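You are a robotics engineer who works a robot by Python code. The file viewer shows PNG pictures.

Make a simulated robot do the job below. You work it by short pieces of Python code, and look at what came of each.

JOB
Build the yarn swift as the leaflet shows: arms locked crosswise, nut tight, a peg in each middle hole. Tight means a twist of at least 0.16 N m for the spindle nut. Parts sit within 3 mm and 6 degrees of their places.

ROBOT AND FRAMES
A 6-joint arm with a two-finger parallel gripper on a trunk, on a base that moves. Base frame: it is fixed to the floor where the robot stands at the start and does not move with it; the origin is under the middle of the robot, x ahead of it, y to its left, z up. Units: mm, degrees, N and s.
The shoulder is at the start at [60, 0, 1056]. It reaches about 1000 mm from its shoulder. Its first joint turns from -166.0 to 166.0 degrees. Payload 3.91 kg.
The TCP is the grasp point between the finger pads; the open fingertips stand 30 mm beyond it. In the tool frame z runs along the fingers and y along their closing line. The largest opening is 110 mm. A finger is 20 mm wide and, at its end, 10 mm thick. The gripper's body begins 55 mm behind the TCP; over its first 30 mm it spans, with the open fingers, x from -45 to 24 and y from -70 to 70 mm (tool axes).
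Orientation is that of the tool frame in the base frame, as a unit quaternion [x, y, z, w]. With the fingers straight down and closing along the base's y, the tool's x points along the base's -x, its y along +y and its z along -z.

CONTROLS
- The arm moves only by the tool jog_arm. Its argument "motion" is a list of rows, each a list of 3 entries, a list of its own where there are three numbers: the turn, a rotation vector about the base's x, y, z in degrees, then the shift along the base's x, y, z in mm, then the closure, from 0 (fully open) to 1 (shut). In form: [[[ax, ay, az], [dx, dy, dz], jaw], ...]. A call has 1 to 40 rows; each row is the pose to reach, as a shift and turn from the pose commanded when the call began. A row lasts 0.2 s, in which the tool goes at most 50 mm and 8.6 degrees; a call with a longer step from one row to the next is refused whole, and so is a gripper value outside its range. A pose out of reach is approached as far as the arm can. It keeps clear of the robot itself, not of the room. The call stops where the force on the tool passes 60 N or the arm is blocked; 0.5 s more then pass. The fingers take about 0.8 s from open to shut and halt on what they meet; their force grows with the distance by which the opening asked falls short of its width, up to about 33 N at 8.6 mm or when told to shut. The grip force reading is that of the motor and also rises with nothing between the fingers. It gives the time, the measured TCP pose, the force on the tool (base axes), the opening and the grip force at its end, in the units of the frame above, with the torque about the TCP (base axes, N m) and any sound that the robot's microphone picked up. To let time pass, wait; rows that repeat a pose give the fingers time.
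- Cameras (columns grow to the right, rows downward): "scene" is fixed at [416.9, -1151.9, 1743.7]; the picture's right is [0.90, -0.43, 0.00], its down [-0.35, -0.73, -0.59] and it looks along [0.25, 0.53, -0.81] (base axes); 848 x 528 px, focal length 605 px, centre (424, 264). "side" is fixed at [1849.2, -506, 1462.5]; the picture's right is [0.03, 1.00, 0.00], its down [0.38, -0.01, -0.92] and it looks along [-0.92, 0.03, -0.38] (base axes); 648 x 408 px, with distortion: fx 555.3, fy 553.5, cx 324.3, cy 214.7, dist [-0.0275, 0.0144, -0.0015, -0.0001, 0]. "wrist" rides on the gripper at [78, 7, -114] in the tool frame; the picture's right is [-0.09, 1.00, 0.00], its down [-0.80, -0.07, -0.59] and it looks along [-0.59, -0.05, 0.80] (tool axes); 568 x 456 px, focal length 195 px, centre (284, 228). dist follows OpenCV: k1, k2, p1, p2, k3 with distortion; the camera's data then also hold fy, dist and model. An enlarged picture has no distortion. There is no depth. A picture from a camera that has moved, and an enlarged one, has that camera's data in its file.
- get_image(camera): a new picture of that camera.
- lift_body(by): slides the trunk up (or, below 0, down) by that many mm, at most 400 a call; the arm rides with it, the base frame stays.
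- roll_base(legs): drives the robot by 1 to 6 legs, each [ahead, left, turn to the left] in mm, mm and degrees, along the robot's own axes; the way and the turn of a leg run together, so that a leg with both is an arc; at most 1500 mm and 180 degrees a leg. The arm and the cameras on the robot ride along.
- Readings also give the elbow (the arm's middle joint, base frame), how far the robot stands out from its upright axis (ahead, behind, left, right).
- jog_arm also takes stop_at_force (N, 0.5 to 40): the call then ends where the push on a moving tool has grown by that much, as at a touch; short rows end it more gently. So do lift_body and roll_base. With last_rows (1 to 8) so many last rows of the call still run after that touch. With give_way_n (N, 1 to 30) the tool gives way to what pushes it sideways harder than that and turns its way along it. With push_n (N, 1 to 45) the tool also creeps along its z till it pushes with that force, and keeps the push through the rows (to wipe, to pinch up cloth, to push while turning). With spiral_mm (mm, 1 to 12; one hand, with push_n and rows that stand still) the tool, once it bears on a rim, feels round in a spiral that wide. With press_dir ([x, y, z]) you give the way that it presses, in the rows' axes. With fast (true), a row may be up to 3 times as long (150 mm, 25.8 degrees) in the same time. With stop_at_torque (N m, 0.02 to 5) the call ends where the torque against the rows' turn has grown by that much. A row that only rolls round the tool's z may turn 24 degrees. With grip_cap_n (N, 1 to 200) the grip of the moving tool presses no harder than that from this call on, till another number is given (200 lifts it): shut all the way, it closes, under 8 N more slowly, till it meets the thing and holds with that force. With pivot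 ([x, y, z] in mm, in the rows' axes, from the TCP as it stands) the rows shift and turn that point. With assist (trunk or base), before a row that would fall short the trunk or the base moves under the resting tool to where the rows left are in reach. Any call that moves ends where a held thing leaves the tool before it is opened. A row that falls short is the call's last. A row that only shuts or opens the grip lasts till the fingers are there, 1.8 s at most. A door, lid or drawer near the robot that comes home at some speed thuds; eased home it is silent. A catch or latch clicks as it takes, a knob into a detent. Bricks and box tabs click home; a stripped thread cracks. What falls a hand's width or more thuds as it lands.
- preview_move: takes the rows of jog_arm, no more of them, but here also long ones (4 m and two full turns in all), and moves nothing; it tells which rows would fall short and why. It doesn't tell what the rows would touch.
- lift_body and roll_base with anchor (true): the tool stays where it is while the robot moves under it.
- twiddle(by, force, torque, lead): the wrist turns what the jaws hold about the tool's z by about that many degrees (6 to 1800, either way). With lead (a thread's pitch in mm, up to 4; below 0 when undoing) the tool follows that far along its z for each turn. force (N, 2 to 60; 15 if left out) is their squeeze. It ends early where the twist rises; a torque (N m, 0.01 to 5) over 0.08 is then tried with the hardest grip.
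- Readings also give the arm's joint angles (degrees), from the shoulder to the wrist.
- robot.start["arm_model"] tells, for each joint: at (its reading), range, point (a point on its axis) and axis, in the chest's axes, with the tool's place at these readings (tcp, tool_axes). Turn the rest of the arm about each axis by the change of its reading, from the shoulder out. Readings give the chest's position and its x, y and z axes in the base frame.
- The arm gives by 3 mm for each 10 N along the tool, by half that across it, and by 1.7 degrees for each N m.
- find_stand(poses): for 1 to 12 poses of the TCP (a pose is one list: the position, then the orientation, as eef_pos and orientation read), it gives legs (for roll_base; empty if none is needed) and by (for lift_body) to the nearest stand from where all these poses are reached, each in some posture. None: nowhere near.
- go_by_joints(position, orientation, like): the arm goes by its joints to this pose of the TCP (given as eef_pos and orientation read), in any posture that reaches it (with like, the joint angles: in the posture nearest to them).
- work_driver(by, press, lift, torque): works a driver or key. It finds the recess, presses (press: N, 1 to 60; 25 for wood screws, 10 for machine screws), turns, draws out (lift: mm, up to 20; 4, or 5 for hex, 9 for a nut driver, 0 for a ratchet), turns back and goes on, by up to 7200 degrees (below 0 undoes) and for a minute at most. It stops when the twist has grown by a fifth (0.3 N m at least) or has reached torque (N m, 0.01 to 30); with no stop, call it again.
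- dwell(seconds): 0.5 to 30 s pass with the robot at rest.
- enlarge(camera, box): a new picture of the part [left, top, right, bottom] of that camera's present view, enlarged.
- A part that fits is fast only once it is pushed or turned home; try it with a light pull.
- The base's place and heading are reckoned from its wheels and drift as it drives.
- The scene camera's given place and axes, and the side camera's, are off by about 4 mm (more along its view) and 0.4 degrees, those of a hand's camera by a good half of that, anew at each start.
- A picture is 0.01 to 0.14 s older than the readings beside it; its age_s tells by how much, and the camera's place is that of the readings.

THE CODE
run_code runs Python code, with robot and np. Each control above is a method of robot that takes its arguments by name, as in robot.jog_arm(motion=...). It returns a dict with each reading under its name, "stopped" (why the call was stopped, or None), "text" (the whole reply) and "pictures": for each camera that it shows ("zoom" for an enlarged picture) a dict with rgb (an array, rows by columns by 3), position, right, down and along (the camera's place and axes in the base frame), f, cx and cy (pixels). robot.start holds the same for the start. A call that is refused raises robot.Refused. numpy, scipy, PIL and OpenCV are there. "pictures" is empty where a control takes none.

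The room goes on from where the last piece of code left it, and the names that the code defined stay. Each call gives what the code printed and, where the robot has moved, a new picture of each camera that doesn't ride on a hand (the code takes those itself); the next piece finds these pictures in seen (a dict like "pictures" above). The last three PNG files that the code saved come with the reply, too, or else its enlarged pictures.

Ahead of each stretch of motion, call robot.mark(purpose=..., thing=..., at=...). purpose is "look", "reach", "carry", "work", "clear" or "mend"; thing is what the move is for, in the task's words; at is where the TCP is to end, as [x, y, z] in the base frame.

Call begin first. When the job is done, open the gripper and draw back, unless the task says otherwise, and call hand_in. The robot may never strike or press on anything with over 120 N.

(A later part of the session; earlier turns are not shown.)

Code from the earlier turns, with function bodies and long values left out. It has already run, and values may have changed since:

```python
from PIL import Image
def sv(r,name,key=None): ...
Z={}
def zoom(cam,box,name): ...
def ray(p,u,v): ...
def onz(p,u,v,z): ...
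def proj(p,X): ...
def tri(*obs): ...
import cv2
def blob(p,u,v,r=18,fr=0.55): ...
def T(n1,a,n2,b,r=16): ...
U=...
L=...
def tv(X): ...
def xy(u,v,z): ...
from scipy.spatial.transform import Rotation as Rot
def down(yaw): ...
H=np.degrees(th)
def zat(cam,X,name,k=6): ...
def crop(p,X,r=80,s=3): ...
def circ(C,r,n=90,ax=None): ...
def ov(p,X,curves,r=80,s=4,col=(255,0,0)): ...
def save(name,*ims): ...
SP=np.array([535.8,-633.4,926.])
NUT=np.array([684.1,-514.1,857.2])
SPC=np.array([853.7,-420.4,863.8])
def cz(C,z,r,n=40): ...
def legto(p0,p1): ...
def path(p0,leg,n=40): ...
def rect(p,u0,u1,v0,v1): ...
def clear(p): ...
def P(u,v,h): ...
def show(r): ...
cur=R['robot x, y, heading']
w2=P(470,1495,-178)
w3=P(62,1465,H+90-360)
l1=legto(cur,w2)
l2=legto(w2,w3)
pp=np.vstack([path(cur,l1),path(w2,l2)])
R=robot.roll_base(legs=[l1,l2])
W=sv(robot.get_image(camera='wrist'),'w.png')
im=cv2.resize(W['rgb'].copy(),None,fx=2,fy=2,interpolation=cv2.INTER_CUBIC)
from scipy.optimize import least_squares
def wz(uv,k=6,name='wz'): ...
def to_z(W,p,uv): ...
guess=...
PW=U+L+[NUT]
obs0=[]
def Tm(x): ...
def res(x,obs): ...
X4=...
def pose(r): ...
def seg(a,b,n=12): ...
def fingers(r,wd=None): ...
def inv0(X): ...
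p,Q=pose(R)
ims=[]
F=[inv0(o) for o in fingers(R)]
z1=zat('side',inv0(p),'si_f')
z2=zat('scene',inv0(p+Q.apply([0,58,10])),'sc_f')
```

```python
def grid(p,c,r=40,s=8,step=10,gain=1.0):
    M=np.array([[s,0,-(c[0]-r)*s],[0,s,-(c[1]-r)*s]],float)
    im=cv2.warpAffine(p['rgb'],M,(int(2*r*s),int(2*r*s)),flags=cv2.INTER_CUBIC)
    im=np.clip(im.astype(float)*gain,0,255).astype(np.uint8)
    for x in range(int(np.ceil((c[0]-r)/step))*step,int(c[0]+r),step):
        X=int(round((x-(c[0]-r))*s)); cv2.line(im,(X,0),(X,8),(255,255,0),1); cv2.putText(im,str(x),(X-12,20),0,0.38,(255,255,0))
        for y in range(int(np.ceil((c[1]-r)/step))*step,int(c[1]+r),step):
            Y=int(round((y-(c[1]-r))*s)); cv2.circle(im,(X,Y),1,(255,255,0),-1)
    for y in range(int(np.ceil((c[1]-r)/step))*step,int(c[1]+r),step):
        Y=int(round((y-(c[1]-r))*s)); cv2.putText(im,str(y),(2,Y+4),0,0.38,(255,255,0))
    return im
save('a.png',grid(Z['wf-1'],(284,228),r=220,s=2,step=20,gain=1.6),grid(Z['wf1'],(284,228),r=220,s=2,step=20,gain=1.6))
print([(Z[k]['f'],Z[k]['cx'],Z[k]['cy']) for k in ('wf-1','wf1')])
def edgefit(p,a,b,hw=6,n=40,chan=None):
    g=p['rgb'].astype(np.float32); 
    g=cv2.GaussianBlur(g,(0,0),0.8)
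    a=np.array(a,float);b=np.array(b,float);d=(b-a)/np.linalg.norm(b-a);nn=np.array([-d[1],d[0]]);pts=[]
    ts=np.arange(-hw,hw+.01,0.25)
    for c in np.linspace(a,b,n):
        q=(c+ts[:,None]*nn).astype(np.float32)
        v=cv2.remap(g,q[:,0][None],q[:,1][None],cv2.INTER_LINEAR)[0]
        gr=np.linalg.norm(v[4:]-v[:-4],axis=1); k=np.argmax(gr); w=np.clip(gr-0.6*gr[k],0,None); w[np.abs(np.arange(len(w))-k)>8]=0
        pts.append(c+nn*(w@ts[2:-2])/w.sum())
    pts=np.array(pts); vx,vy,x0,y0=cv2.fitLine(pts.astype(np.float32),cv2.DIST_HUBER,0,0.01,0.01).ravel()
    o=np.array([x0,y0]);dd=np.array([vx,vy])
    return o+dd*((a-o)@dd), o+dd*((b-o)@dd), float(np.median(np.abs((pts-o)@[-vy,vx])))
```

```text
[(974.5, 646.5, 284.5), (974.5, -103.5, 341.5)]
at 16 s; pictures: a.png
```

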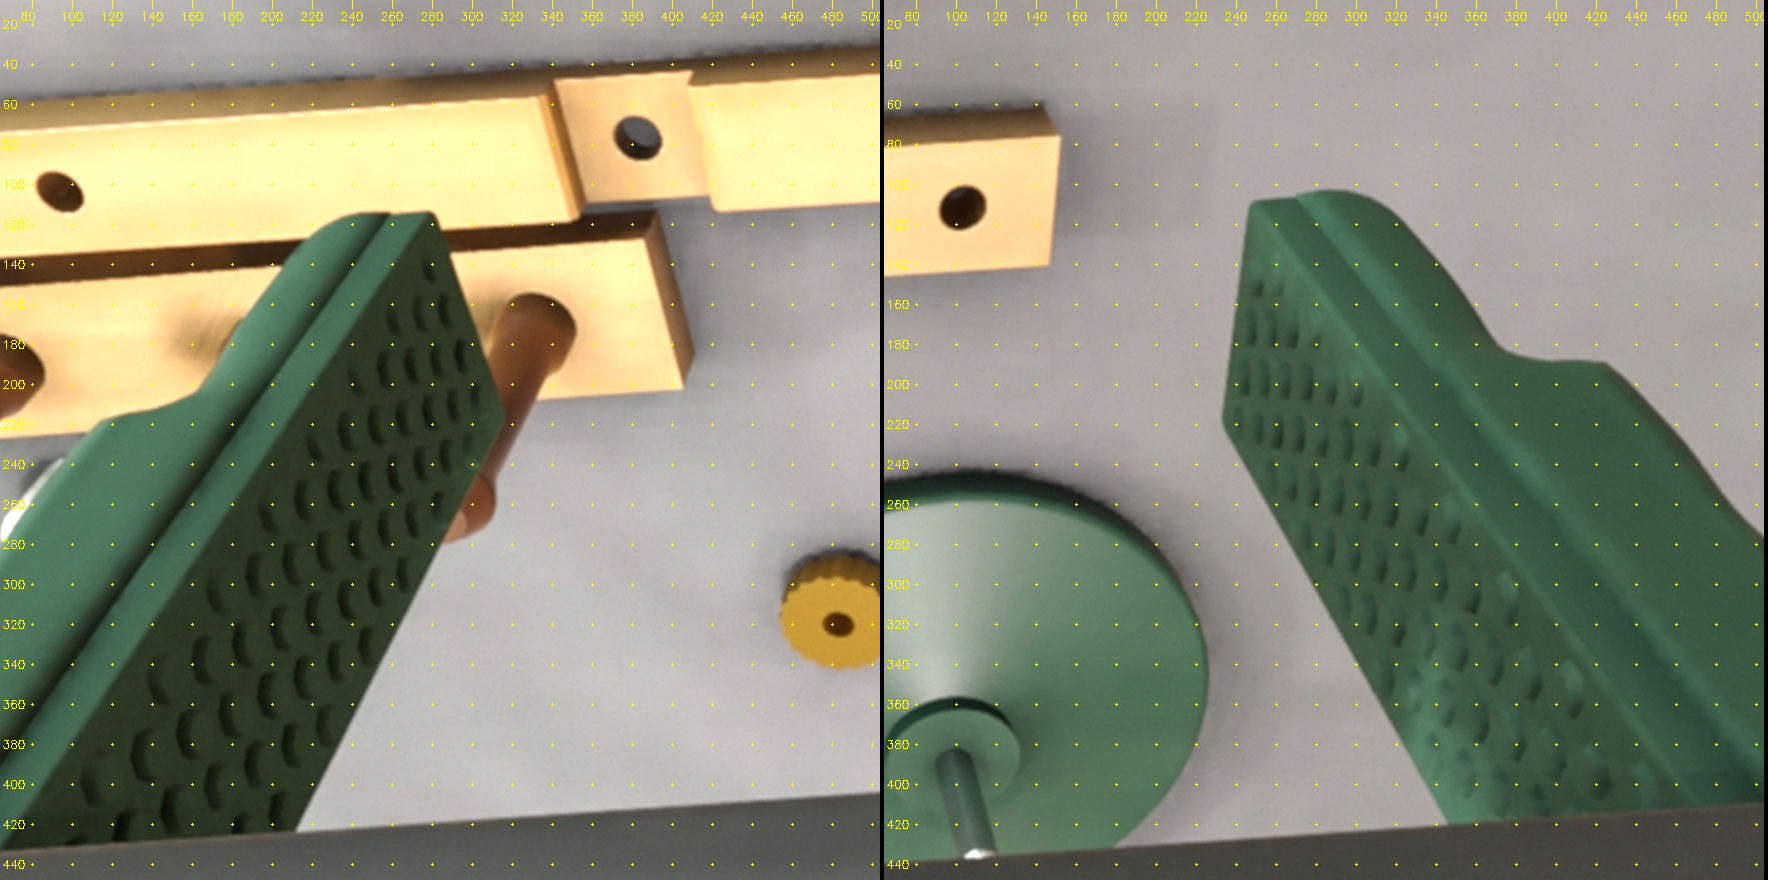

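```python
CR0=np.array([[-0.089,0.9959,0.0008],[-0.8005,-0.0711,-0.5949],[-0.5925,-0.0537,0.8038]])
W00=robot.start
E=[]
for nm,a,b,A,B in [('wf-1',(285,123),(314,208),(10,-55,30),(-10,-55,30)),('wf-1',(310,230),(216,415),(-10,-55,30),(-10,-55,-30)),('wf-1',(268,130),(80,408),(10,-55,30),(10,-55,-30)),('wf-1',(262,114),(277,113.5),(10,-55,30),(10,-60,30)),
                   ('wf1',(246,116),(234,210),(10,55,30),(-10,55,30)),('wf1',(239,232),(342,412),(-10,55,30),(-10,55,-30)),('wf1',(251,109),(266,107.5),(10,55,30),(10,60,30))]:
    e=edgefit(Z[nm],a,b,hw=4); print(nm,e); E.append((Z[nm],e[0],e[1],np.array(A,float),np.array(B,float)))
U_,_,V_=np.linalg.svd(CR0); CR0=U_@V_
CP0=np.array([78.1,6.85,-113.55])
def fres(x):
    C=CP0+x[:3]; Rc=CR0@Rot.from_rotvec(np.radians(x[3:6])).as_matrix().T   # rows: camera axes in tool frame
    out=[]
    for p,a,b,A,B in E:
        n=np.cross(Rc@(A-C),Rc@(B-C)); n/=np.linalg.norm(n)
        for q in (a,b):
            d=np.array([(q[0]-p['cx'])/p['f'],(q[1]-p['cy'])/p['f'],1]); out.append(n@d/np.linalg.norm(d)*160/0.15)
    return np.r_[out,x[3:6]/0.2,x[:3]/3]
s=least_squares(fres,np.zeros(6)); print(s.x.round(2).tolist(),s.fun, np.sqrt(np.diag(np.linalg.inv(s.jac.T@s.jac))).round(2).tolist()); DC=s.x
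```

```text
wf-1 (array([284.7, 123.1]), array([314.1, 208. ]), 0.1189442828183809)
wf-1 (array([309.7, 229.9]), array([215.8, 414.9]), 0.06931584820597904)
wf-1 (array([267.5, 129.7]), array([ 80.2, 408.1]), 0.06576522849063539)
wf-1 (array([262. , 114.4]), array([277. , 113.3]), 0.03726110564504818)
wf1 (array([245.4, 115.9]), array([233.6, 209.9]), 0.05520747326781308)
wf1 (array([239.3, 231.8]), array([341.6, 412.2]), 0.04560943767461305)
wf1 (array([250.9, 107.9]), array([265.9, 106.6]), 0.03783395919378607)
[-5.78, 0.86, 5.38, -0.16, 0.3, 0.1] [-1.  -1.2  2.   2.3 -0.  -0.6 -1.3 -1.4  1.3  1.1 -1.8 -1.6  0.9  0.8 -0.8  1.5  0.5 -1.9  0.3  1.8] [0.27, 0.36, 0.28, 0.11, 0.13, 0.09]
at 16 s; pictures: none, as the robot has not moved
```

```python
def toolof(p):
    Rw=np.array([p['right'],p['down'],p['along']],float); a,_,b=np.linalg.svd(Rw); Rw=a@b
    Qm=Rw.T@CR0     # tool->world
    return np.array(p['position'],float)-Qm@CP0, Qm
def fix(p,dc=None):
    dc=DC if dc is None else dc
    t,Qm=toolof(p); Rc=CR0@Rot.from_rotvec(np.radians(dc[3:6])).as_matrix().T
    Rw=Rc@Qm.T; q=dict(p); q.update(position=t+Qm@(CP0+dc[:3]),right=Rw[0],down=Rw[1],along=Rw[2]); return q
ob=[(fix(p),u,v,X) for p,u,v,X in obs0]
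for n in (6,4):
    s=least_squares(res,np.zeros(n),args=(ob,)); print(s.x.round(2).tolist(), np.std(s.fun))
X4=s.x; f0=Tm(X4)
F=[inv0(o) for o in fingers(R)]; p,Q=pose(R)
save('b.png',ov(z1,inv0(p),F,r=180,s=2.2),ov(z2,inv0(p+Q.apply([0,58,10])),F,r=180,s=2.2))
print('spindle',f0(SP),'spacer',f0(SPC),'nut',f0(NUT)); print(toolof(W)[0],R['eef_pos'])
HR=H+X4[3]; print('table u heading in robot frame',HR)
def rows_to(r0,targets):
    p0,Q0=pose(r0); return [[np.degrees((Qt*Q0.inv()).as_rotvec()).tolist(),(np.array(pt)-p0).tolist(),j] for pt,Qt,j in targets]
for nm,pt,yw in [('spacer',xy(348,886,877),90),('spindle',xy(-31,829,905),90),('low',xy(140,978,877),0),('low2',xy(140,978,877),180),('up',xy(-5,1049,877),0),('up2',xy(65,1049,877),180),('peg',xy(406,937,900),90),('far',xy(-151,709,1000),90),('far2',xy(89,709,1000),90)]:
    pv=robot.preview_move(motion=rows_to(R,[(f0(pt),down(HR+yw),0.5)])); print(nm,pv['text'][:300])
```

```text
[-12.71, 13.94, -2.23, -2.75, -0.19, 0.19] 0.049102362812279796
[-12.94, 13.79, -2.38, -2.81] 0.21702422062515372
spindle [ 523.9 -610.1  923.6] spacer [ 851.9 -413.   861.4] nut [ 677.9 -498.2  854.8]
[ 748.  -749.2 1151.9] [747.3, -749.1, 1152.0]
table u heading in robot frame 39.53265954670982
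spacer every row is in reach
spindle every row is in reach
low every row is in reach
low2 every row is in reach
up every row is in reach
up2 every row is in reach
peg every row is in reach
far every row is in reach
far2 every row is in reach
at 16 s; pictures: scene, side, b.png
```

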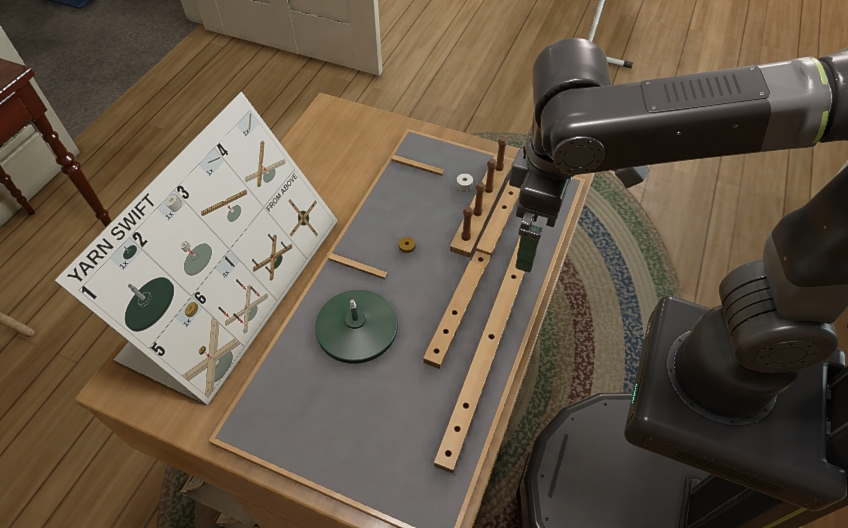

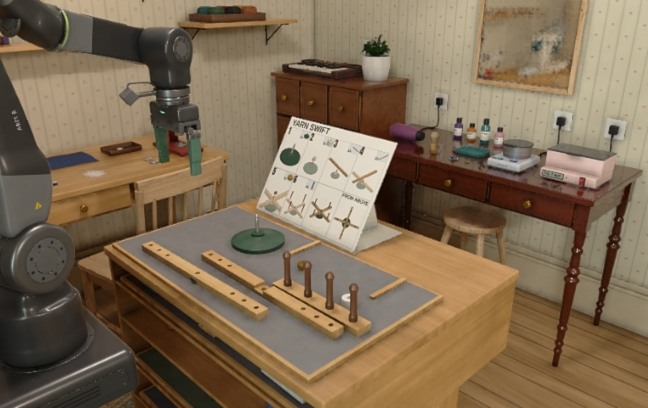

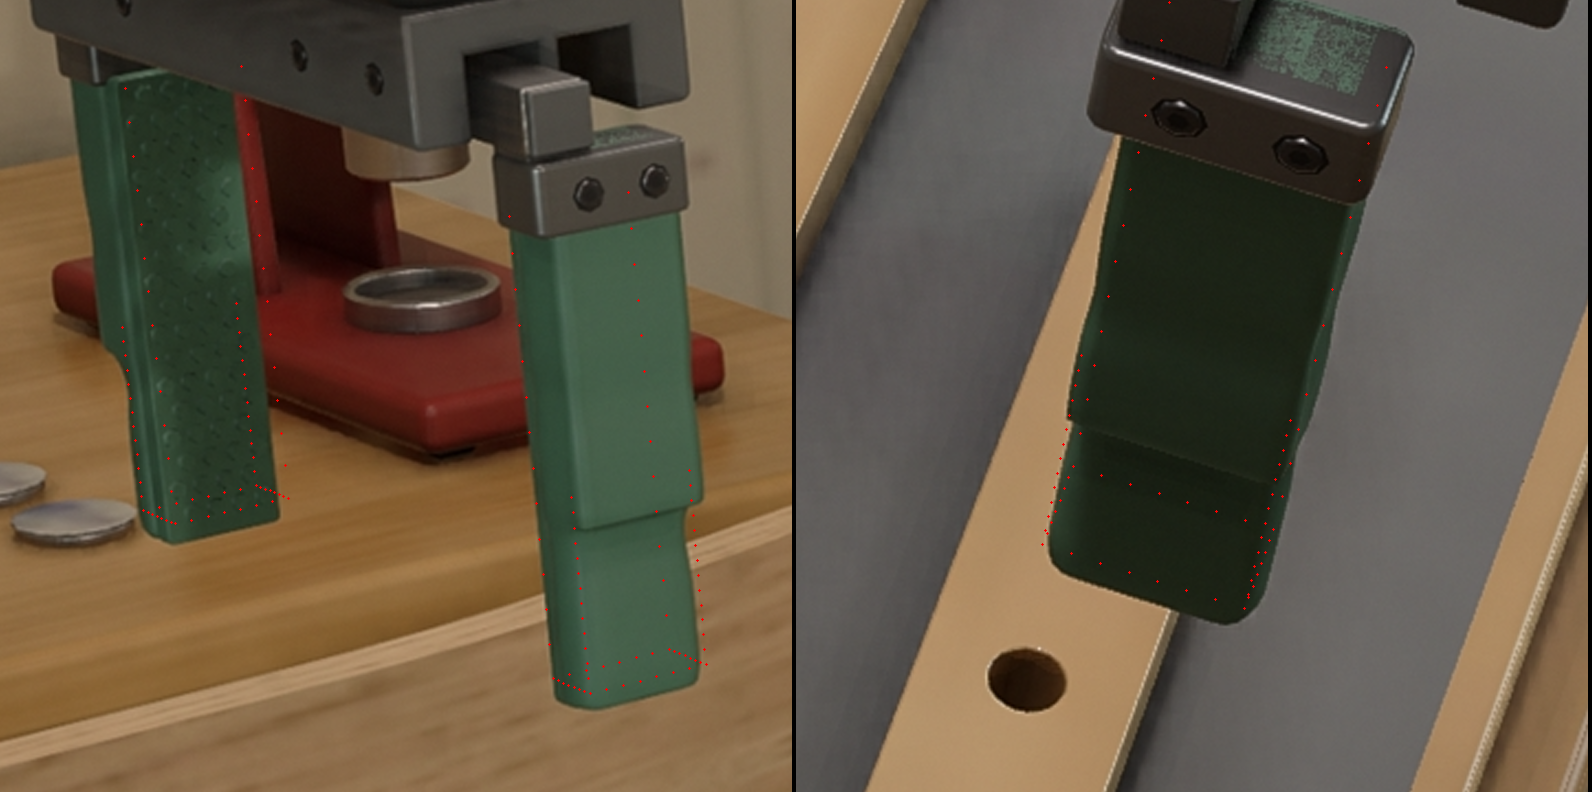

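```python
from scipy.spatial.transform import Slerp
CMD=dict(p=(toolof(W)[0]+np.array(R['eef_pos']))/2, Q=Rot.from_matrix(toolof(W)[1]), j=0.0)
LOG=[]
def jw(w): return float(np.clip(1-w/110,0,1))
def plan(wps,step=42,dang=7.5,blend=25,ease=True):
    """wps: list of (pos,Rot or None,jaw or None); rounded corners, eased ends"""
    Ps=[CMD['p']];Qs=[CMD['Q']];Js=[CMD['j']]
    for p_,Q_,j_ in wps:
        Ps.append(np.array(p_,float));Qs.append(Qs[-1] if Q_ is None else Q_);Js.append(Js[-1] if j_ is None else j_)
    cost=[max(np.linalg.norm(Ps[i+1]-Ps[i])/step,np.degrees((Qs[i+1]*Qs[i].inv()).magnitude())/dang,1e-3) for i in range(len(wps))]
    c=np.r_[0,np.cumsum(cost)]; tot=c[-1]; sl=Slerp(c,Rot.concatenate(Qs)); Ps=np.array(Ps)
    n=max(1,int(np.ceil(tot+(1.4 if ease and tot>1 else 0))))
    w=np.ones(n)
    if ease and n>2: w[0]=0.55; w[-1]=0.35; w[-2]=min(w[-2],0.75)
    s=np.cumsum(w)/w.sum()*tot; s[-1]=tot
    out=[]
    for t in s:
        h=min(blend/step,t,tot-t); ts=np.linspace(t-h,t+h,9)
        pos=np.array([np.interp(ts,c,Ps[:,k]).mean() for k in range(3)])
        out.append((pos,sl([min(t,tot)])[0],float(np.interp(t,c,Js))))
    return out
def run(tg,**kw):
    global R
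    p0,Q0=CMD['p'],CMD['Q']
    rows=[[np.degrees((Qt*Q0.inv()).as_rotvec()).tolist(),(np.array(pt)-p0).tolist(),float(j)] for pt,Qt,j in tg]
    R=robot.jog_arm(motion=rows,**kw); LOG.append(R)
    CMD.update(p=np.array(tg[-1][0],float),Q=tg[-1][1],j=tg[-1][2])
    if R['stopped'] or kw.get('push_n') or kw.get('give_way_n'):
        print(R['text'])
        CMD.update(p=pose(R)[0])
    else:
        p_,Q_=pose(R)
        print('t',R['t'],'tcp',p_,'err',p_-CMD['p'],'rot',np.degrees((Q_*CMD['Q'].inv()).as_rotvec()).round(2).tolist(),'F',R['ft_force'],'T',R['wrist_torque'],'w',R['gripper_width'],R['gripper_force'],'J',R['joint angles'],{k:v for k,v in R.items() if 'sound' in k or 'mean' in k})
    return R
def go(wps,step=42,dang=7.5,blend=25,ease=True,**kw): return run(plan(wps,step,dang,blend,ease),**kw)
def mark(pu,th_,at): robot.mark(purpose=pu,thing=th_,at=[round(float(x),1) for x in at])
def look():
    global W,Wf
    W=robot.get_image(camera='wrist')['pictures']['wrist']; Wf=fix(W); return Wf
def wzat(X,name='wz',k=6):
    p=wz(proj(Wf,X),k,name); return p
def up(X,z): return np.array([X[0],X[1],z],float)
spc=f0(SPC)
mark('reach','spacer',up(spc,875))
go([(up(spc,990),down(HR+90),jw(56))])
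look(); print(toolof(W)[0]-R['eef_pos'])
z=wzat(spc,'w_spc',k=4)
save('a.png',cv2.resize(W['rgb'],None,fx=1.5,fy=1.5),ov(fix(z),spc,[cz(spc,spc[2],16),cz(spc,spc[2],5.5,16),cz(spc,spc[2]-20,16)],r=110,s=3.1))
```

```text
t 19.8 tcp [ 854.1 -413.7  988.2] err [ 2.2 -0.7 -1.8] rot [-0.21, 0.35, -0.1] F [0.7, 0.5, 0.0] T [0.0, 0.01, 0.01] w 56.0 0.0 J [20.0, 45.1, 0.0, 70.4, 0.3, 64.5, -19.9] {}
[ 1.1  0.1 -0.3]
at 20 s; pictures: scene, side, a.png
```

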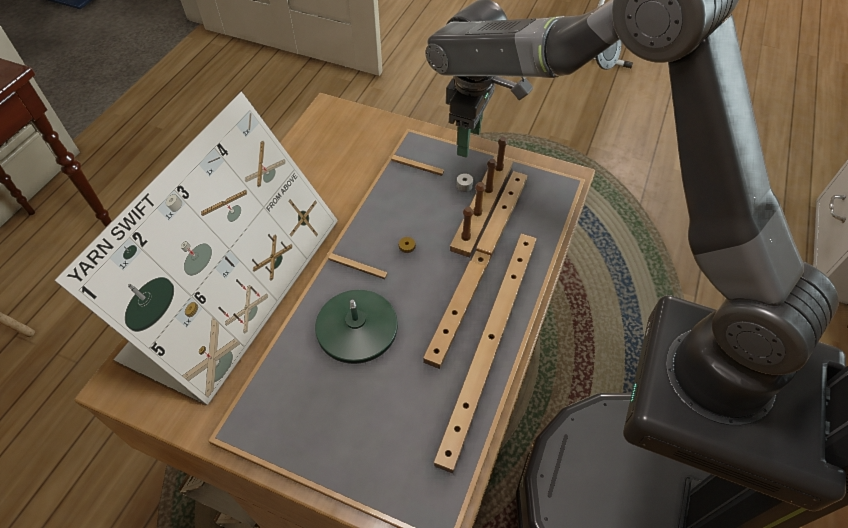

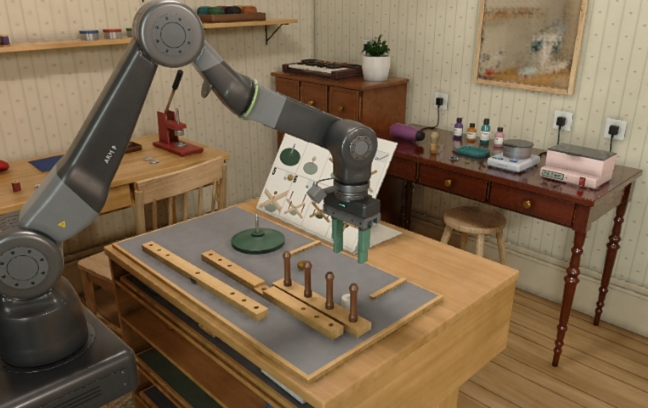

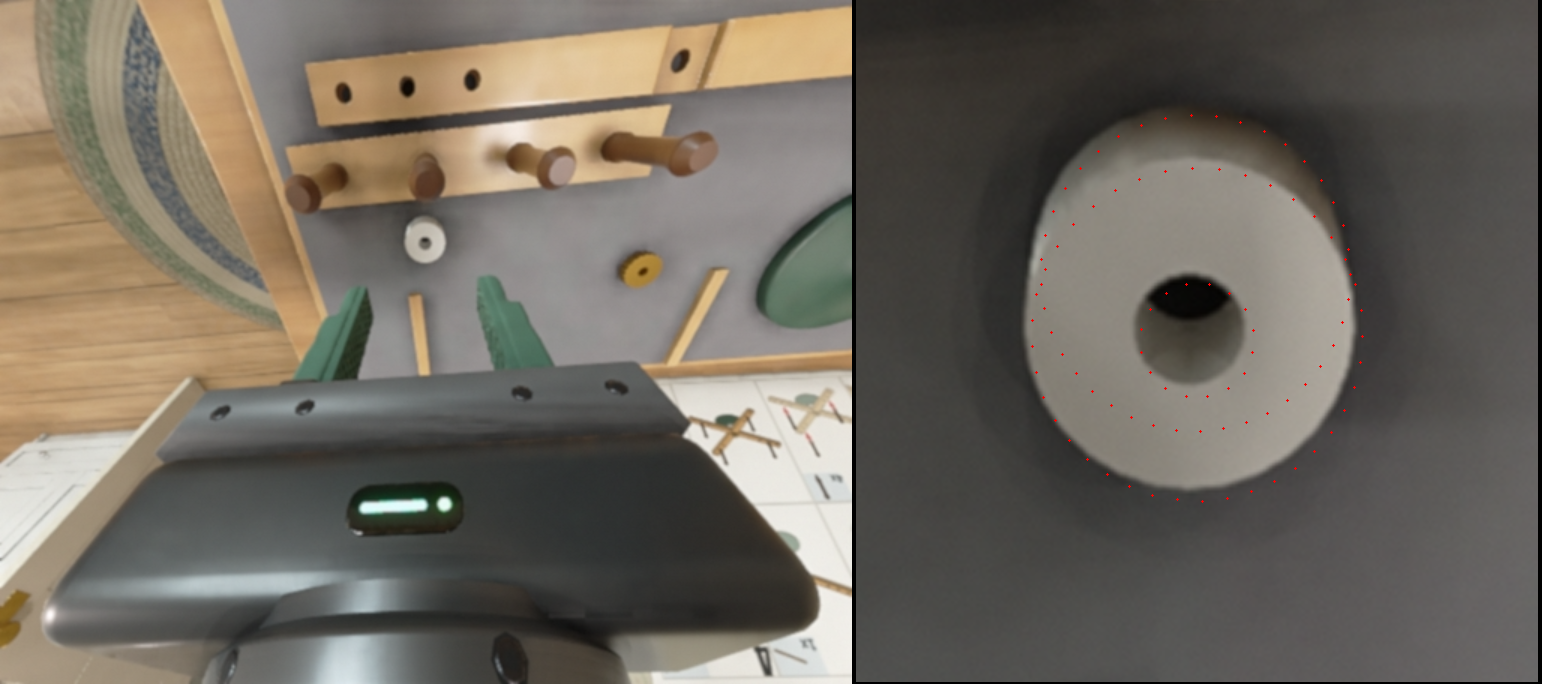

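```python
def edgepts(p,qs,ns,hw=6,sig=0.8):
    g=cv2.GaussianBlur(p['rgb'].astype(np.float32),(0,0),sig); ts=np.arange(-hw,hw+.01,0.25); out=[];st=[]
    for c,nn in zip(qs,ns):
        q=(c+ts[:,None]*nn).astype(np.float32)
        v=cv2.remap(g,q[:,0][None],q[:,1][None],cv2.INTER_LINEAR,borderMode=cv2.BORDER_REPLICATE)[0]
        gr=np.linalg.norm(v[4:]-v[:-4],axis=1); k=np.argmax(gr); w=np.clip(gr-0.6*gr[k],0,None); w[np.abs(np.arange(len(w))-k)>8]=0
        out.append(c+nn*(w@ts[2:-2])/max(w.sum(),1e-9)); st.append(gr[k])
    return np.array(out),np.array(st)
def fitcirc(p,C,r,hw=(10,5,3),arc=None,fixr=False,n=72):
    """p: corrected picture; horizontal circle at height C[2]; returns centre, radius, rms, edge pixels"""
    C=np.array(C,float)
    for h in hw:
        X=circ(C,r,n); q=np.array([proj(p,x) for x in X]); t=np.roll(q,-1,0)-np.roll(q,1,0); nn=np.c_[t[:,1],-t[:,0]]; nn/=np.linalg.norm(nn,axis=1)[:,None]
        m=np.ones(n,bool)
        if arc is not None:
            c0=proj(p,C); a=np.degrees(np.arctan2(q[:,1]-c0[1],q[:,0]-c0[0]))%360
            m=np.any([((a-a0)%360)<=((a1-a0)%360) for a0,a1 in arc],axis=0)
        e,st=edgepts(p,q[m],nn[m],h); Y=np.array([onz(p,*x,C[2]) for x in e])[:,:2]
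        s=least_squares(lambda x: np.linalg.norm(Y-x[:2],axis=1)-(r if fixr else x[2]),[C[0],C[1],r],loss='cauchy',f_scale=0.15)
        C[:2]=s.x[:2]; r=r if fixr else s.x[2]
    return C,r,float(np.median(np.abs(s.fun))),e
def fedges(wd,tag):
    t,Qm=toolof(W); out=[]
    for s_ in (-1,1):
        X=t+Qm@np.array([0,s_*wd/2,15]); z=wzat(X,f'{tag}{s_}',k=5); zf=fix(z); y=s_*wd/2
        for A,B,a,b in [((10,y,30),(-10,y,30),0.15,0.85),((-10,y,30),(-10,y,-30),0.08,0.5),((10,y,30),(10,y+s_*4,30),0.25,0.8)]:
            A=np.array(A,float);B=np.array(B,float)
            e=edgefit(z,proj(zf,t+Qm@(A+(B-A)*a)),proj(zf,t+Qm@(A+(B-A)*b)),hw=8); out.append((z,e[0],e[1],A,B)); print(s_,e)
    return out
E1=fedges(56,'f56')
ims=[]
for k in ('f56-1','f561'):
    im=Z[k]['rgb'].copy()
    for z,a,b,A,B in E1:
        if z is Z[k]: cv2.line(im,tuple(a.round().astype(int).tolist()),tuple(b.round().astype(int).tolist()),(255,0,0),1)
    ims.append(im)
save('a.png',*ims)
PEG=[np.array(x) for x in [[788.1,-549.8,938.8],[835.8,-506.1,939.1],[883.9,-463,939],[932,-419.2,939]]]
obs1=[]
for nm,X,r_ in [('spc',SPC,16),('L3',L[3],5.5),('L4',L[4],5.2),('L5',L[5],5.2),('L6',L[6],5.2),('nut',NUT,4.2)]+[(f'peg{i}',x,5.5) for i,x in enumerate(PEG)]:
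    z=wzat(f0(X),'v1'+nm); C,rr,e,_=fitcirc(fix(z),f0(X),r_,hw=(10,5,3)); print(nm,C-f0(X),round(rr,2),round(e,3)); obs1.append((z,*proj(fix(z),C),X))
```

```text
-1 (array([288.6, 139.6]), array([306.3, 216.8]), 0.02970140815440149)
-1 (array([303.6, 246.5]), array([277.7, 342.8]), 0.201727283230154)
-1 (array([280. , 123.2]), array([266. , 124.3]), 0.05902447999643182)
1 (array([270.9, 139.2]), array([269.4, 219.4]), 0.536381408031134)
1 (array([275. , 250.1]), array([302.1, 344.2]), 0.5716968259338552)
1 (array([276.6, 121. ]), array([291.3, 119.8]), 0.02173412244060744)
spc [ 1.2 -0.5  0. ] 15.82 0.035
L3 [ 1.7 -0.1  0. ] 5.52 0.038
L4 [ 1.1 -0.1  0. ] 5.19 0.032
L5 [ 0.9 -0.1  0. ] 5.21 0.062
L6 [ 0.4 -0.1  0. ] 5.19 0.037
nut [ 2.1 -0.3  0. ] 4.25 0.015
peg0 [1.9 0.2 0. ] 5.93 0.021
peg1 [0.9 0.  0. ] 4.92 0.147
peg2 [-0.3  0.1  0. ] 6.29 0.14
peg3 [ 1.4 -0.1  0. ] 5.91 0.023
at 20 s; pictures: a.png
```

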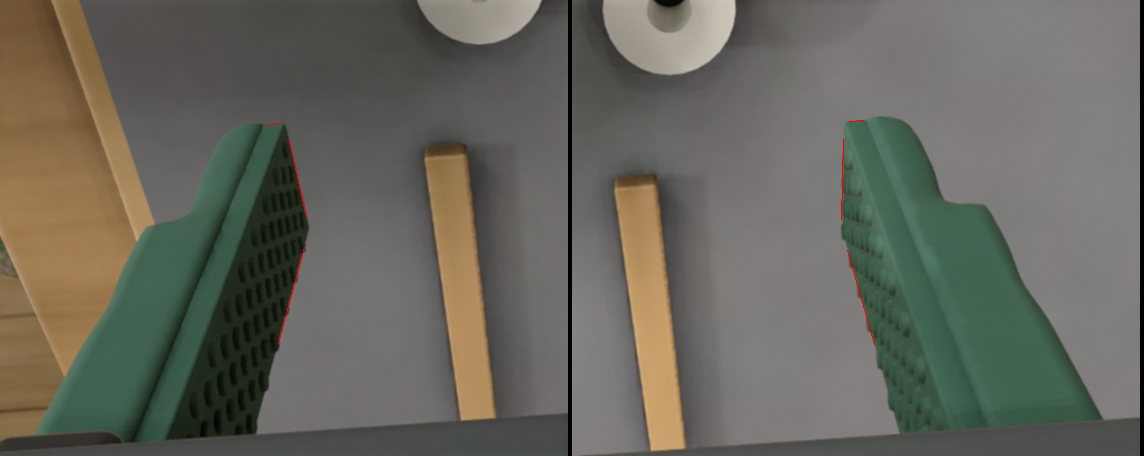

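```python
EA=E+[e for i,e in enumerate(E1) if i not in (3,4)]
VIEWS=[obs0,[o for i,o in enumerate(obs1) if i not in (7,8)]]
def fres2(x,ins):
    C=CP0+x[:3]; Rc=CR0@Rot.from_rotvec(np.radians(x[3:6])).as_matrix().T; out=[]
    for p,a,b,A,B in EA:
        A=A+[0,np.sign(A[1])*ins,0];B=B+[0,np.sign(B[1])*ins,0]
        n=np.cross(Rc@(A-C),Rc@(B-C)); n/=np.linalg.norm(n)
        for q in (a,b):
            d=np.array([(q[0]-p['cx'])/p['f'],(q[1]-p['cy'])/p['f'],1]); out.append(n@d/np.linalg.norm(d)*160/0.15)
    return np.r_[out,x[3:6]/0.2,x[:3]/4,(ins-0.5)/1]
def joint(x):
    dc=x[:6]; out=[fres2(dc,x[6])]; f=Tm(x[7:13]); out.append(x[11:13]/0.3)
    for i,V in enumerate(VIEWS):
        n=x[13+6*i:19+6*i]; out.append(n/np.array([.5,.5,.5,.06,.06,.06])); Rn=Rot.from_rotvec(np.radians(n[3:]))
        for p,u,v,X in V:
            q=fix(p,dc); Y=q['position']+Rn.apply(f(X)-q['position'])+n[:3]
            out.append((proj(q,Y)-[u,v])/p['f']*((Y-q['position'])@q['along'])/0.25)
    return np.concatenate(out)
def solve():
    global DC,X6,f0
    s=least_squares(joint,np.r_[DC,0.5,X4,0,0,np.zeros(6*len(VIEWS))],loss='soft_l1',f_scale=2); sd=np.sqrt(np.diag(np.linalg.inv(s.jac.T@s.jac)))
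    print('DC',s.x[:7].round(2).tolist(),sd[:7].round(2).tolist()); print('X',s.x[7:13].round(2).tolist(),sd[7:13].round(2).tolist()); print('n',s.x[13:].reshape(-1,6).round(2).tolist(),np.std(s.fun))
    DC=s.x[:6]; X6=s.x[7:13]; f0=Tm(X6); return s
s=solve(); Wf=fix(W)
print(f0(SP),f0(SPC),f0(NUT))
C,rr,e,_=fitcirc(fix(Z['v1spc']),f0(SPC),16); print(C,rr, 'rel. to tcp',C-toolof(W)[0])
```

```text
DC [-4.52, 1.21, 2.2, -0.11, 0.39, 0.13, 1.12] [0.31, 0.26, 0.58, 0.08, 0.11, 0.07, 0.17]
X [-11.0, 12.38, 0.49, -2.79, -0.21, 0.06] [0.55, 0.59, 0.68, 0.08, 0.11, 0.11]
n [[-0.16, 0.11, 0.16, 0.01, 0.02, -0.0], [0.16, -0.11, -0.16, -0.0, -0.02, 0.02]] 0.6277177199221712
[ 525.9 -611.4  926.6] [ 853.7 -414.3  863.3] [ 679.8 -499.7  857.2]
[ 853.9 -414.4  863.3] 15.896127506887105 rel. to tcp [  -1.3   -0.8 -124.6]
at 20 s; pictures: none, as the robot has not moved
```

```python
def meas():
    t,Qm=toolof(W); p_,Q_=pose(R); return (t+p_)/2, Rot.concatenate([Rot.from_matrix(Qm),Q_]).mean()
def aim(p_,Q_=None):
    pm,Qm=meas(); pc=np.array(p_,float)-(pm-CMD['p'])
    if Q_ is None: return pc,CMD['Q']
    return pc,(Qm*CMD['Q'].inv()).inv()*Q_
def grip(j=1.0,**kw): return run([(CMD['p'],CMD['Q'],j)],**kw)
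HR=H+X6[3]
tgt=np.array([853.4,-414.4,876.5])
pc,Qc=aim(tgt,down(HR+90))
mark('reach','spacer',tgt)
go([(pc,Qc,jw(52))],step=35)
look(); print(meas()[0],toolof(W)[0])
z=wzat(f0(SPC),'w_spc',k=4); C,rr,e,_=fitcirc(fix(z),f0(SPC),16,arc=[(300,240)]); t,Qm=toolof(W); print(C,rr,e,'in tool',Qm.T@(C-t))
save('a.png',cv2.resize(W['rgb'],None,fx=1.5,fy=1.5),ov(fix(z),C,[cz(C,C[2],16),cz(C,C[2],5.5,16),cz(C,C[2]-20,16)],r=200,s=1.7))
```

```text
t 21.1 tcp [ 851.1 -414.6  877.8] err [ 0.4 -0.9 -0.7] rot [0.13, 0.03, -0.18] F [0.2, -0.1, -0.1] T [-0.01, -0.01, 0.01] w 53.1 0.1 J [19.4, 54.4, 0.0, 74.2, -0.5, 51.2, -18.9] {}
[ 850.8 -414.5  878.3] [ 850.6 -414.5  878.8]
[ 852.5 -413.2  863.3] 15.866832861903495 0.04280517480502688 in tool [ 0.2 -2.3 15.6]
at 21 s; pictures: scene, side, a.png
```

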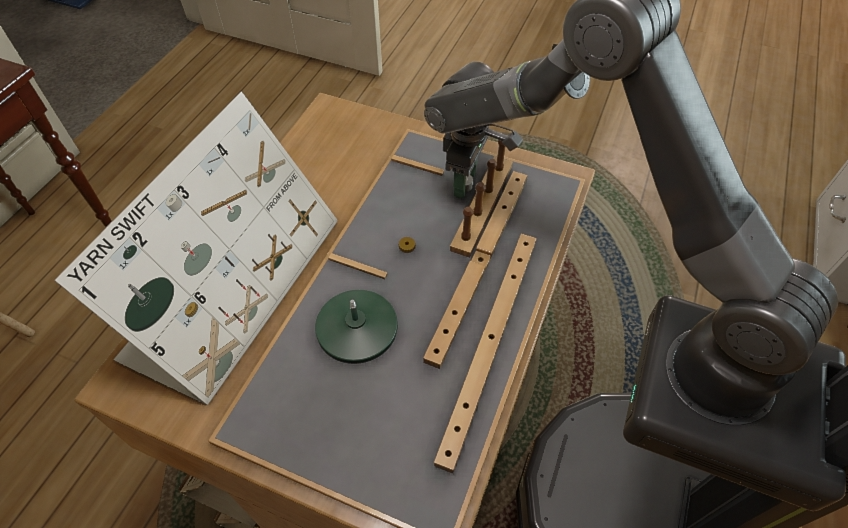

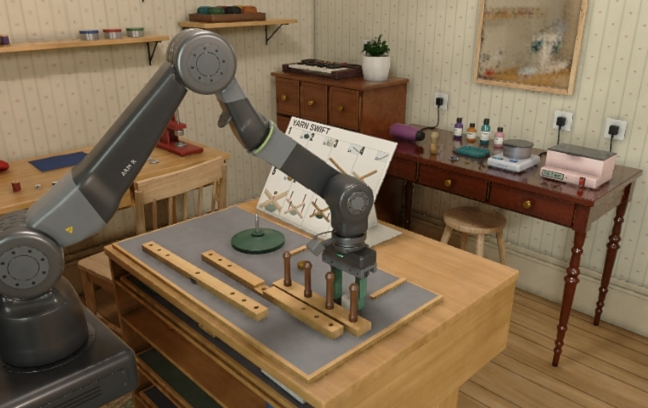

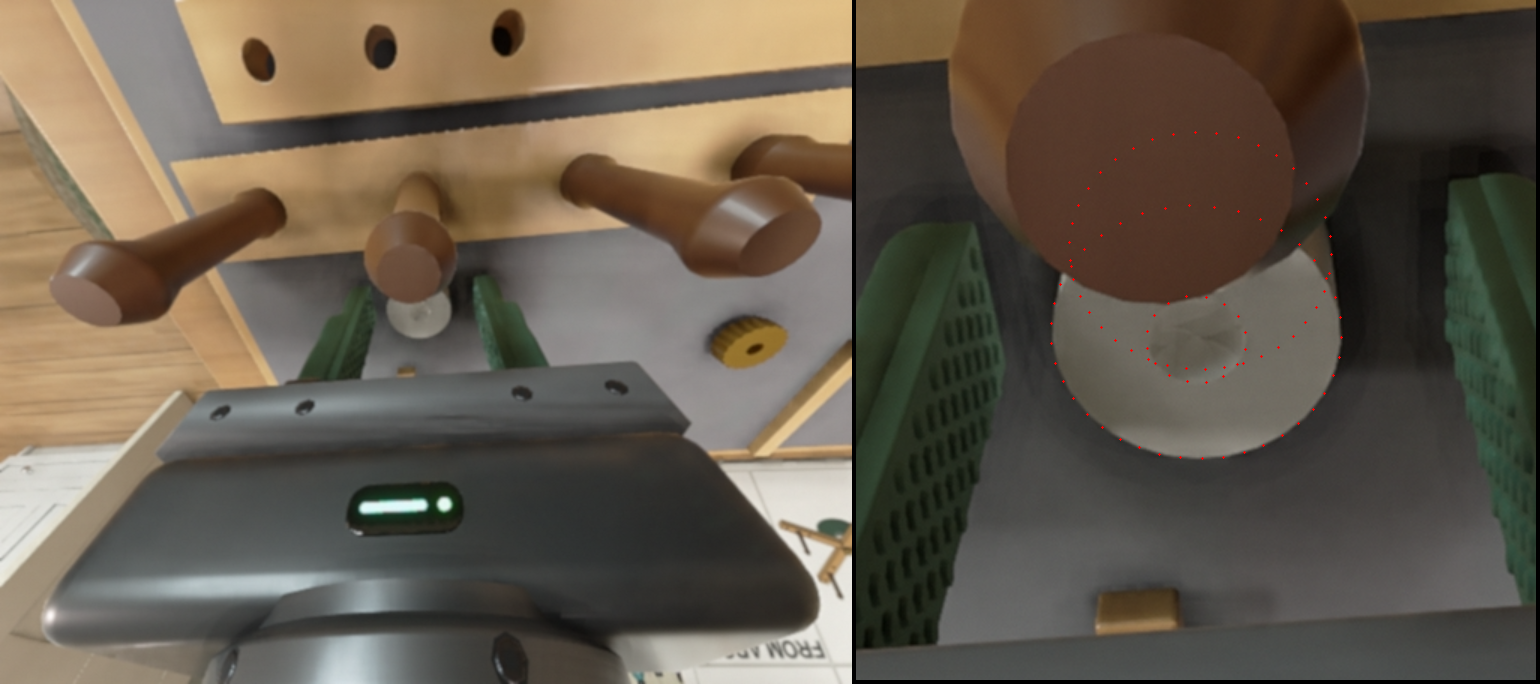

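```python
pc=CMD['p']+Qm@np.array([0,-2.2,1.2])
run([(pc,CMD['Q'],jw(44)),(pc,CMD['Q'],1.0)])
look(); t,Qm=toolof(W)
z=wzat(C,'w_spc',k=4); C2,rr,e,_=fitcirc(fix(z),t+Qm@np.array([0,0,14.4]),16,arc=[(20,160)],fixr=True); print(C2,rr,e,'in tool',Qm.T@(C2-t))
save('a.png',ov(fix(z),C2,[cz(C2,C2[2],16),cz(C2,C2[2],5.5,16)],r=200,s=1.7))
```

```text
t 22.1 tcp [ 853.1 -412.2  878.4] err [0.7 0.1 1.1] rot [-0.23, 0.08, -0.19] F [0.2, -0.6, 1.6] T [-0.04, 0.01, 0.03] w 30.7 33.3 J [19.7, 54.7, 0.0, 73.6, -0.3, 51.7, -19.3] {}
[ 853.1 -412.9  863.2] 16 0.026445496198267193 in tool [ 0.6  0.  14.4]
at 22 s; pictures: scene, side, a.png
```

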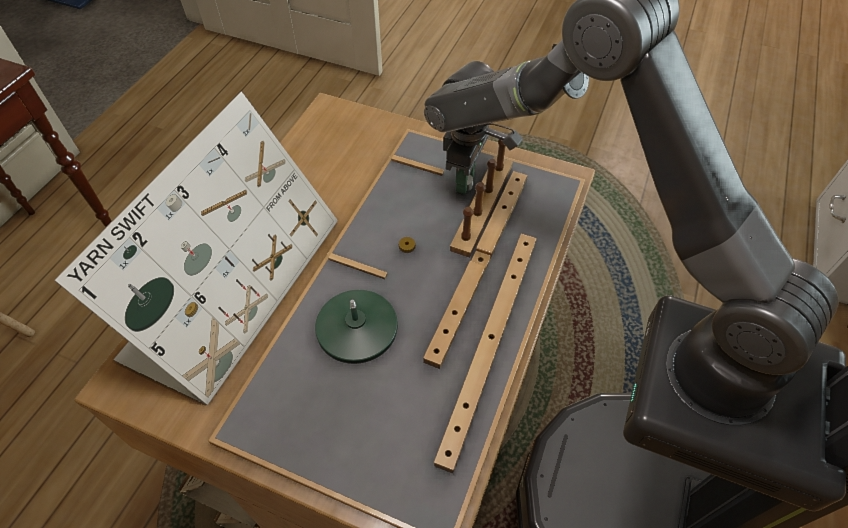

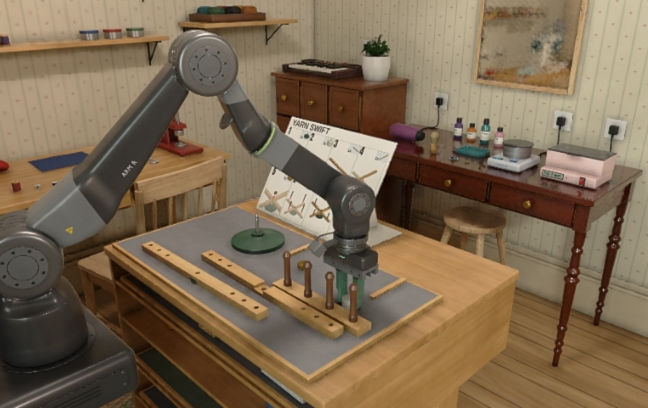

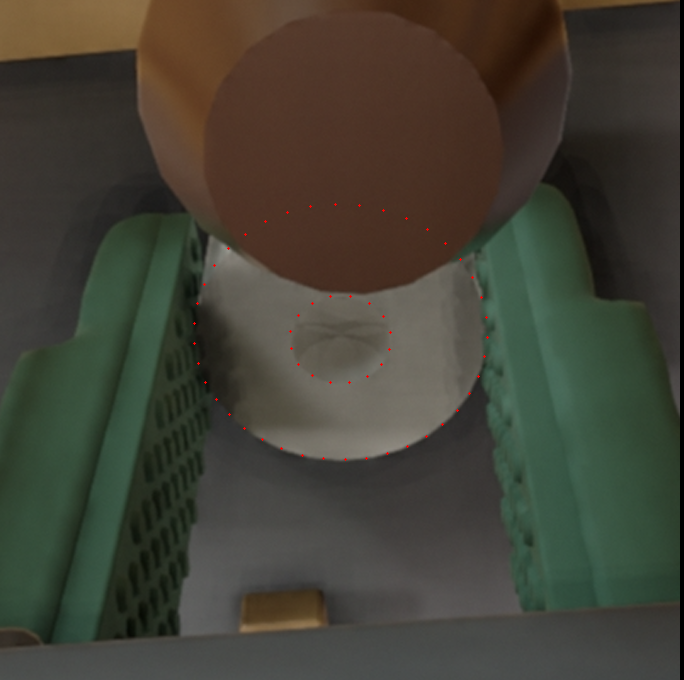

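```python
sp=f0(SP)
mark('carry','spacer',up(sp,907))
go([(CMD['p']+[0,0,65],None,None),(up(sp,1014),down(HR+90),None)])
look(); t,Qm=toolof(W); print(t)
z=wzat(t+Qm@np.array([0,0,30]),'w_spc',k=4); zf=fix(z); C2,rr,e,_=fitcirc(zf,t+Qm@np.array([0,0,14.4]),16,arc=[(20,160),(200,340)]); print(C2,rr,e,'in tool',Qm.T@(C2-t))
z2_=wzat(sp-[0,0,25],'w_sp',k=6)
save('a.png',ov(zf,t+Qm@np.array([0,0,30]),[cz(C2,C2[2],16),cz(C2,C2[2]-20,16)],r=200,s=1.9),ov(fix(z2_),sp-[0,0,25],[cz(sp,926.6,3,12),cz(sp,912.6,5,16),cz(sp,872.8,5,16),cz(sp,872.8,17)],r=130,s=3))
```

```text
t 25.8 tcp [ 525.2 -608.1 1014.7] err [-0.7  3.3  0.7] rot [0.05, 0.1, -0.13] F [0.7, 1.0, -0.2] T [0.04, -0.02, -0.01] w 28.8 32.9 J [-18.1, 44.5, 0.0, 66.8, 0.1, 68.5, 18.4] {}
[ 526.  -609.  1014.5]
[ 526.7 -610.5 1000.2] 15.368439762410688 0.03205072259930919 in tool [ 1.6  0.3 14.4]
at 26 s; pictures: scene, side, a.png
```

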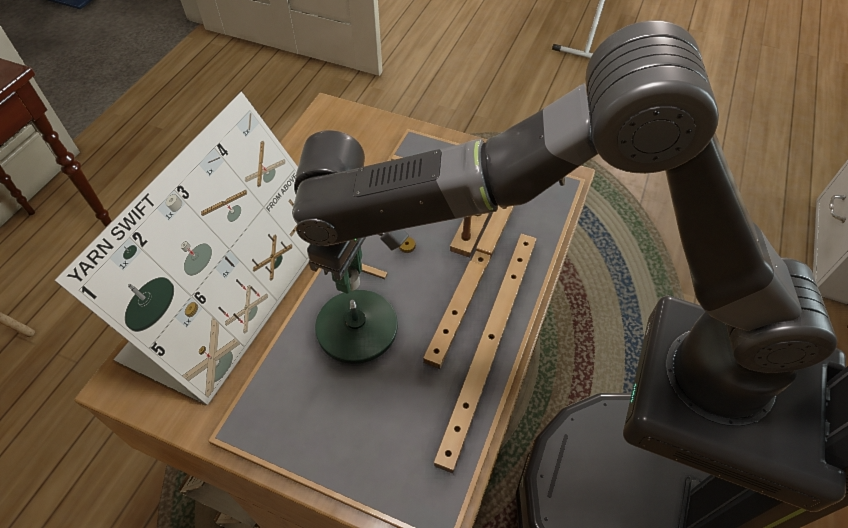

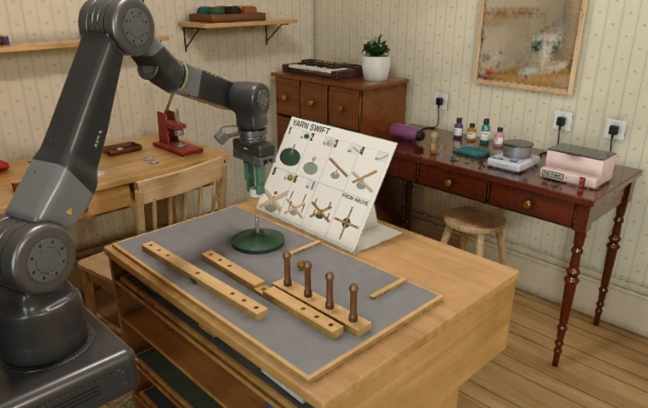

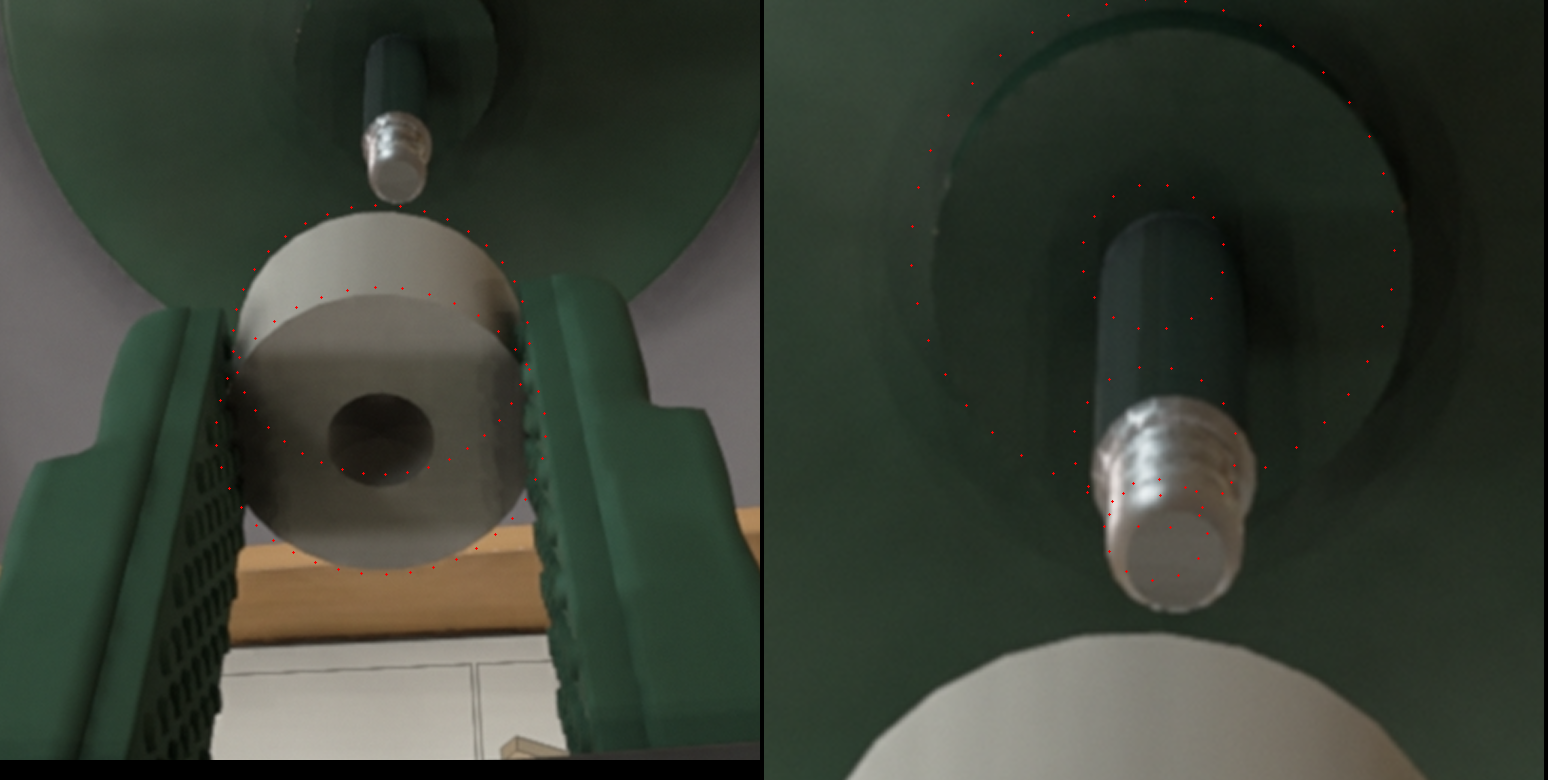

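```python
def inv6(X):
    x=X6; Rm=Rot.from_rotvec(np.radians([x[4],x[5],x[3]])); c=np.array([730,-650,860.]); return Rm.inv().apply(np.array(X)-c-x[:3])+c
def fixed(p):
    x=X6; Rm=Rot.from_rotvec(np.radians([x[4],x[5],x[3]])); q=dict(p)
    q.update(position=f0(p['position']),right=Rm.apply(p['right']),down=Rm.apply(p['down']),along=Rm.apply(p['along'])); return q
def fz(cam,X,name=None,k=6):
    P0=robot.start['pictures'][cam]; q=proj(P0,inv6(X)); h,w=P0['rgb'].shape[:2]
    r=robot.enlarge(camera=cam,box=[q[0]-w/k/2,q[1]-h/k/2,q[0]+w/k/2,q[1]+h/k/2]); p=fixed(list(r['pictures'].values())[0]); Z[name or 'f'+cam]=p; return p
Xm=up(sp,965)
a,b=fz('side',Xm),fz('scene',Xm)
cur_=[cz(C2,C2[2],16),cz(C2,C2[2]-20,16),cz(sp,926.6,3,12)]+fingers(R)
save('a.png',ov(a,Xm,cur_,r=150,s=2.6),ov(b,Xm,cur_,r=170,s=2.3))
for zt in (14.4,17,19,21):
    C3,rr,e,_=fitcirc(zf,t+Qm@np.array([0,0,zt]),15.6,arc=[(20,160),(200,340)]); C4,r4,e4,_=fitcirc(zf,C3,5.4,hw=(5,3)); print(zt,Qm.T@(C3-t),round(rr,2),Qm.T@(C4-t),round(r4,2))
for nm,zz in [('v1spc',863.3)]:
    print(fitcirc(fix(Z[nm]),up([853.9,-414.4],zz),5.5,hw=(5,3))[:3])
```

```text
14.4 [ 1.6  0.3 14.4] 15.37 [ 1.6  0.3 14.4] 5.2
17 [ 0.1  0.1 17. ] 15.69 [ 0.1  0.1 17. ] 5.31
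19 [-1.  0. 19.] 15.93 [-1.1 -0.  19. ] 5.39
21 [-2.2 -0.1 21. ] 16.18 [-2.2 -0.1 21. ] 5.48
(array([ 853.9, -414.4,  863.3]), np.float64(5.332844582454476), 0.025661065372878156)
at 26 s; pictures: a.png
```

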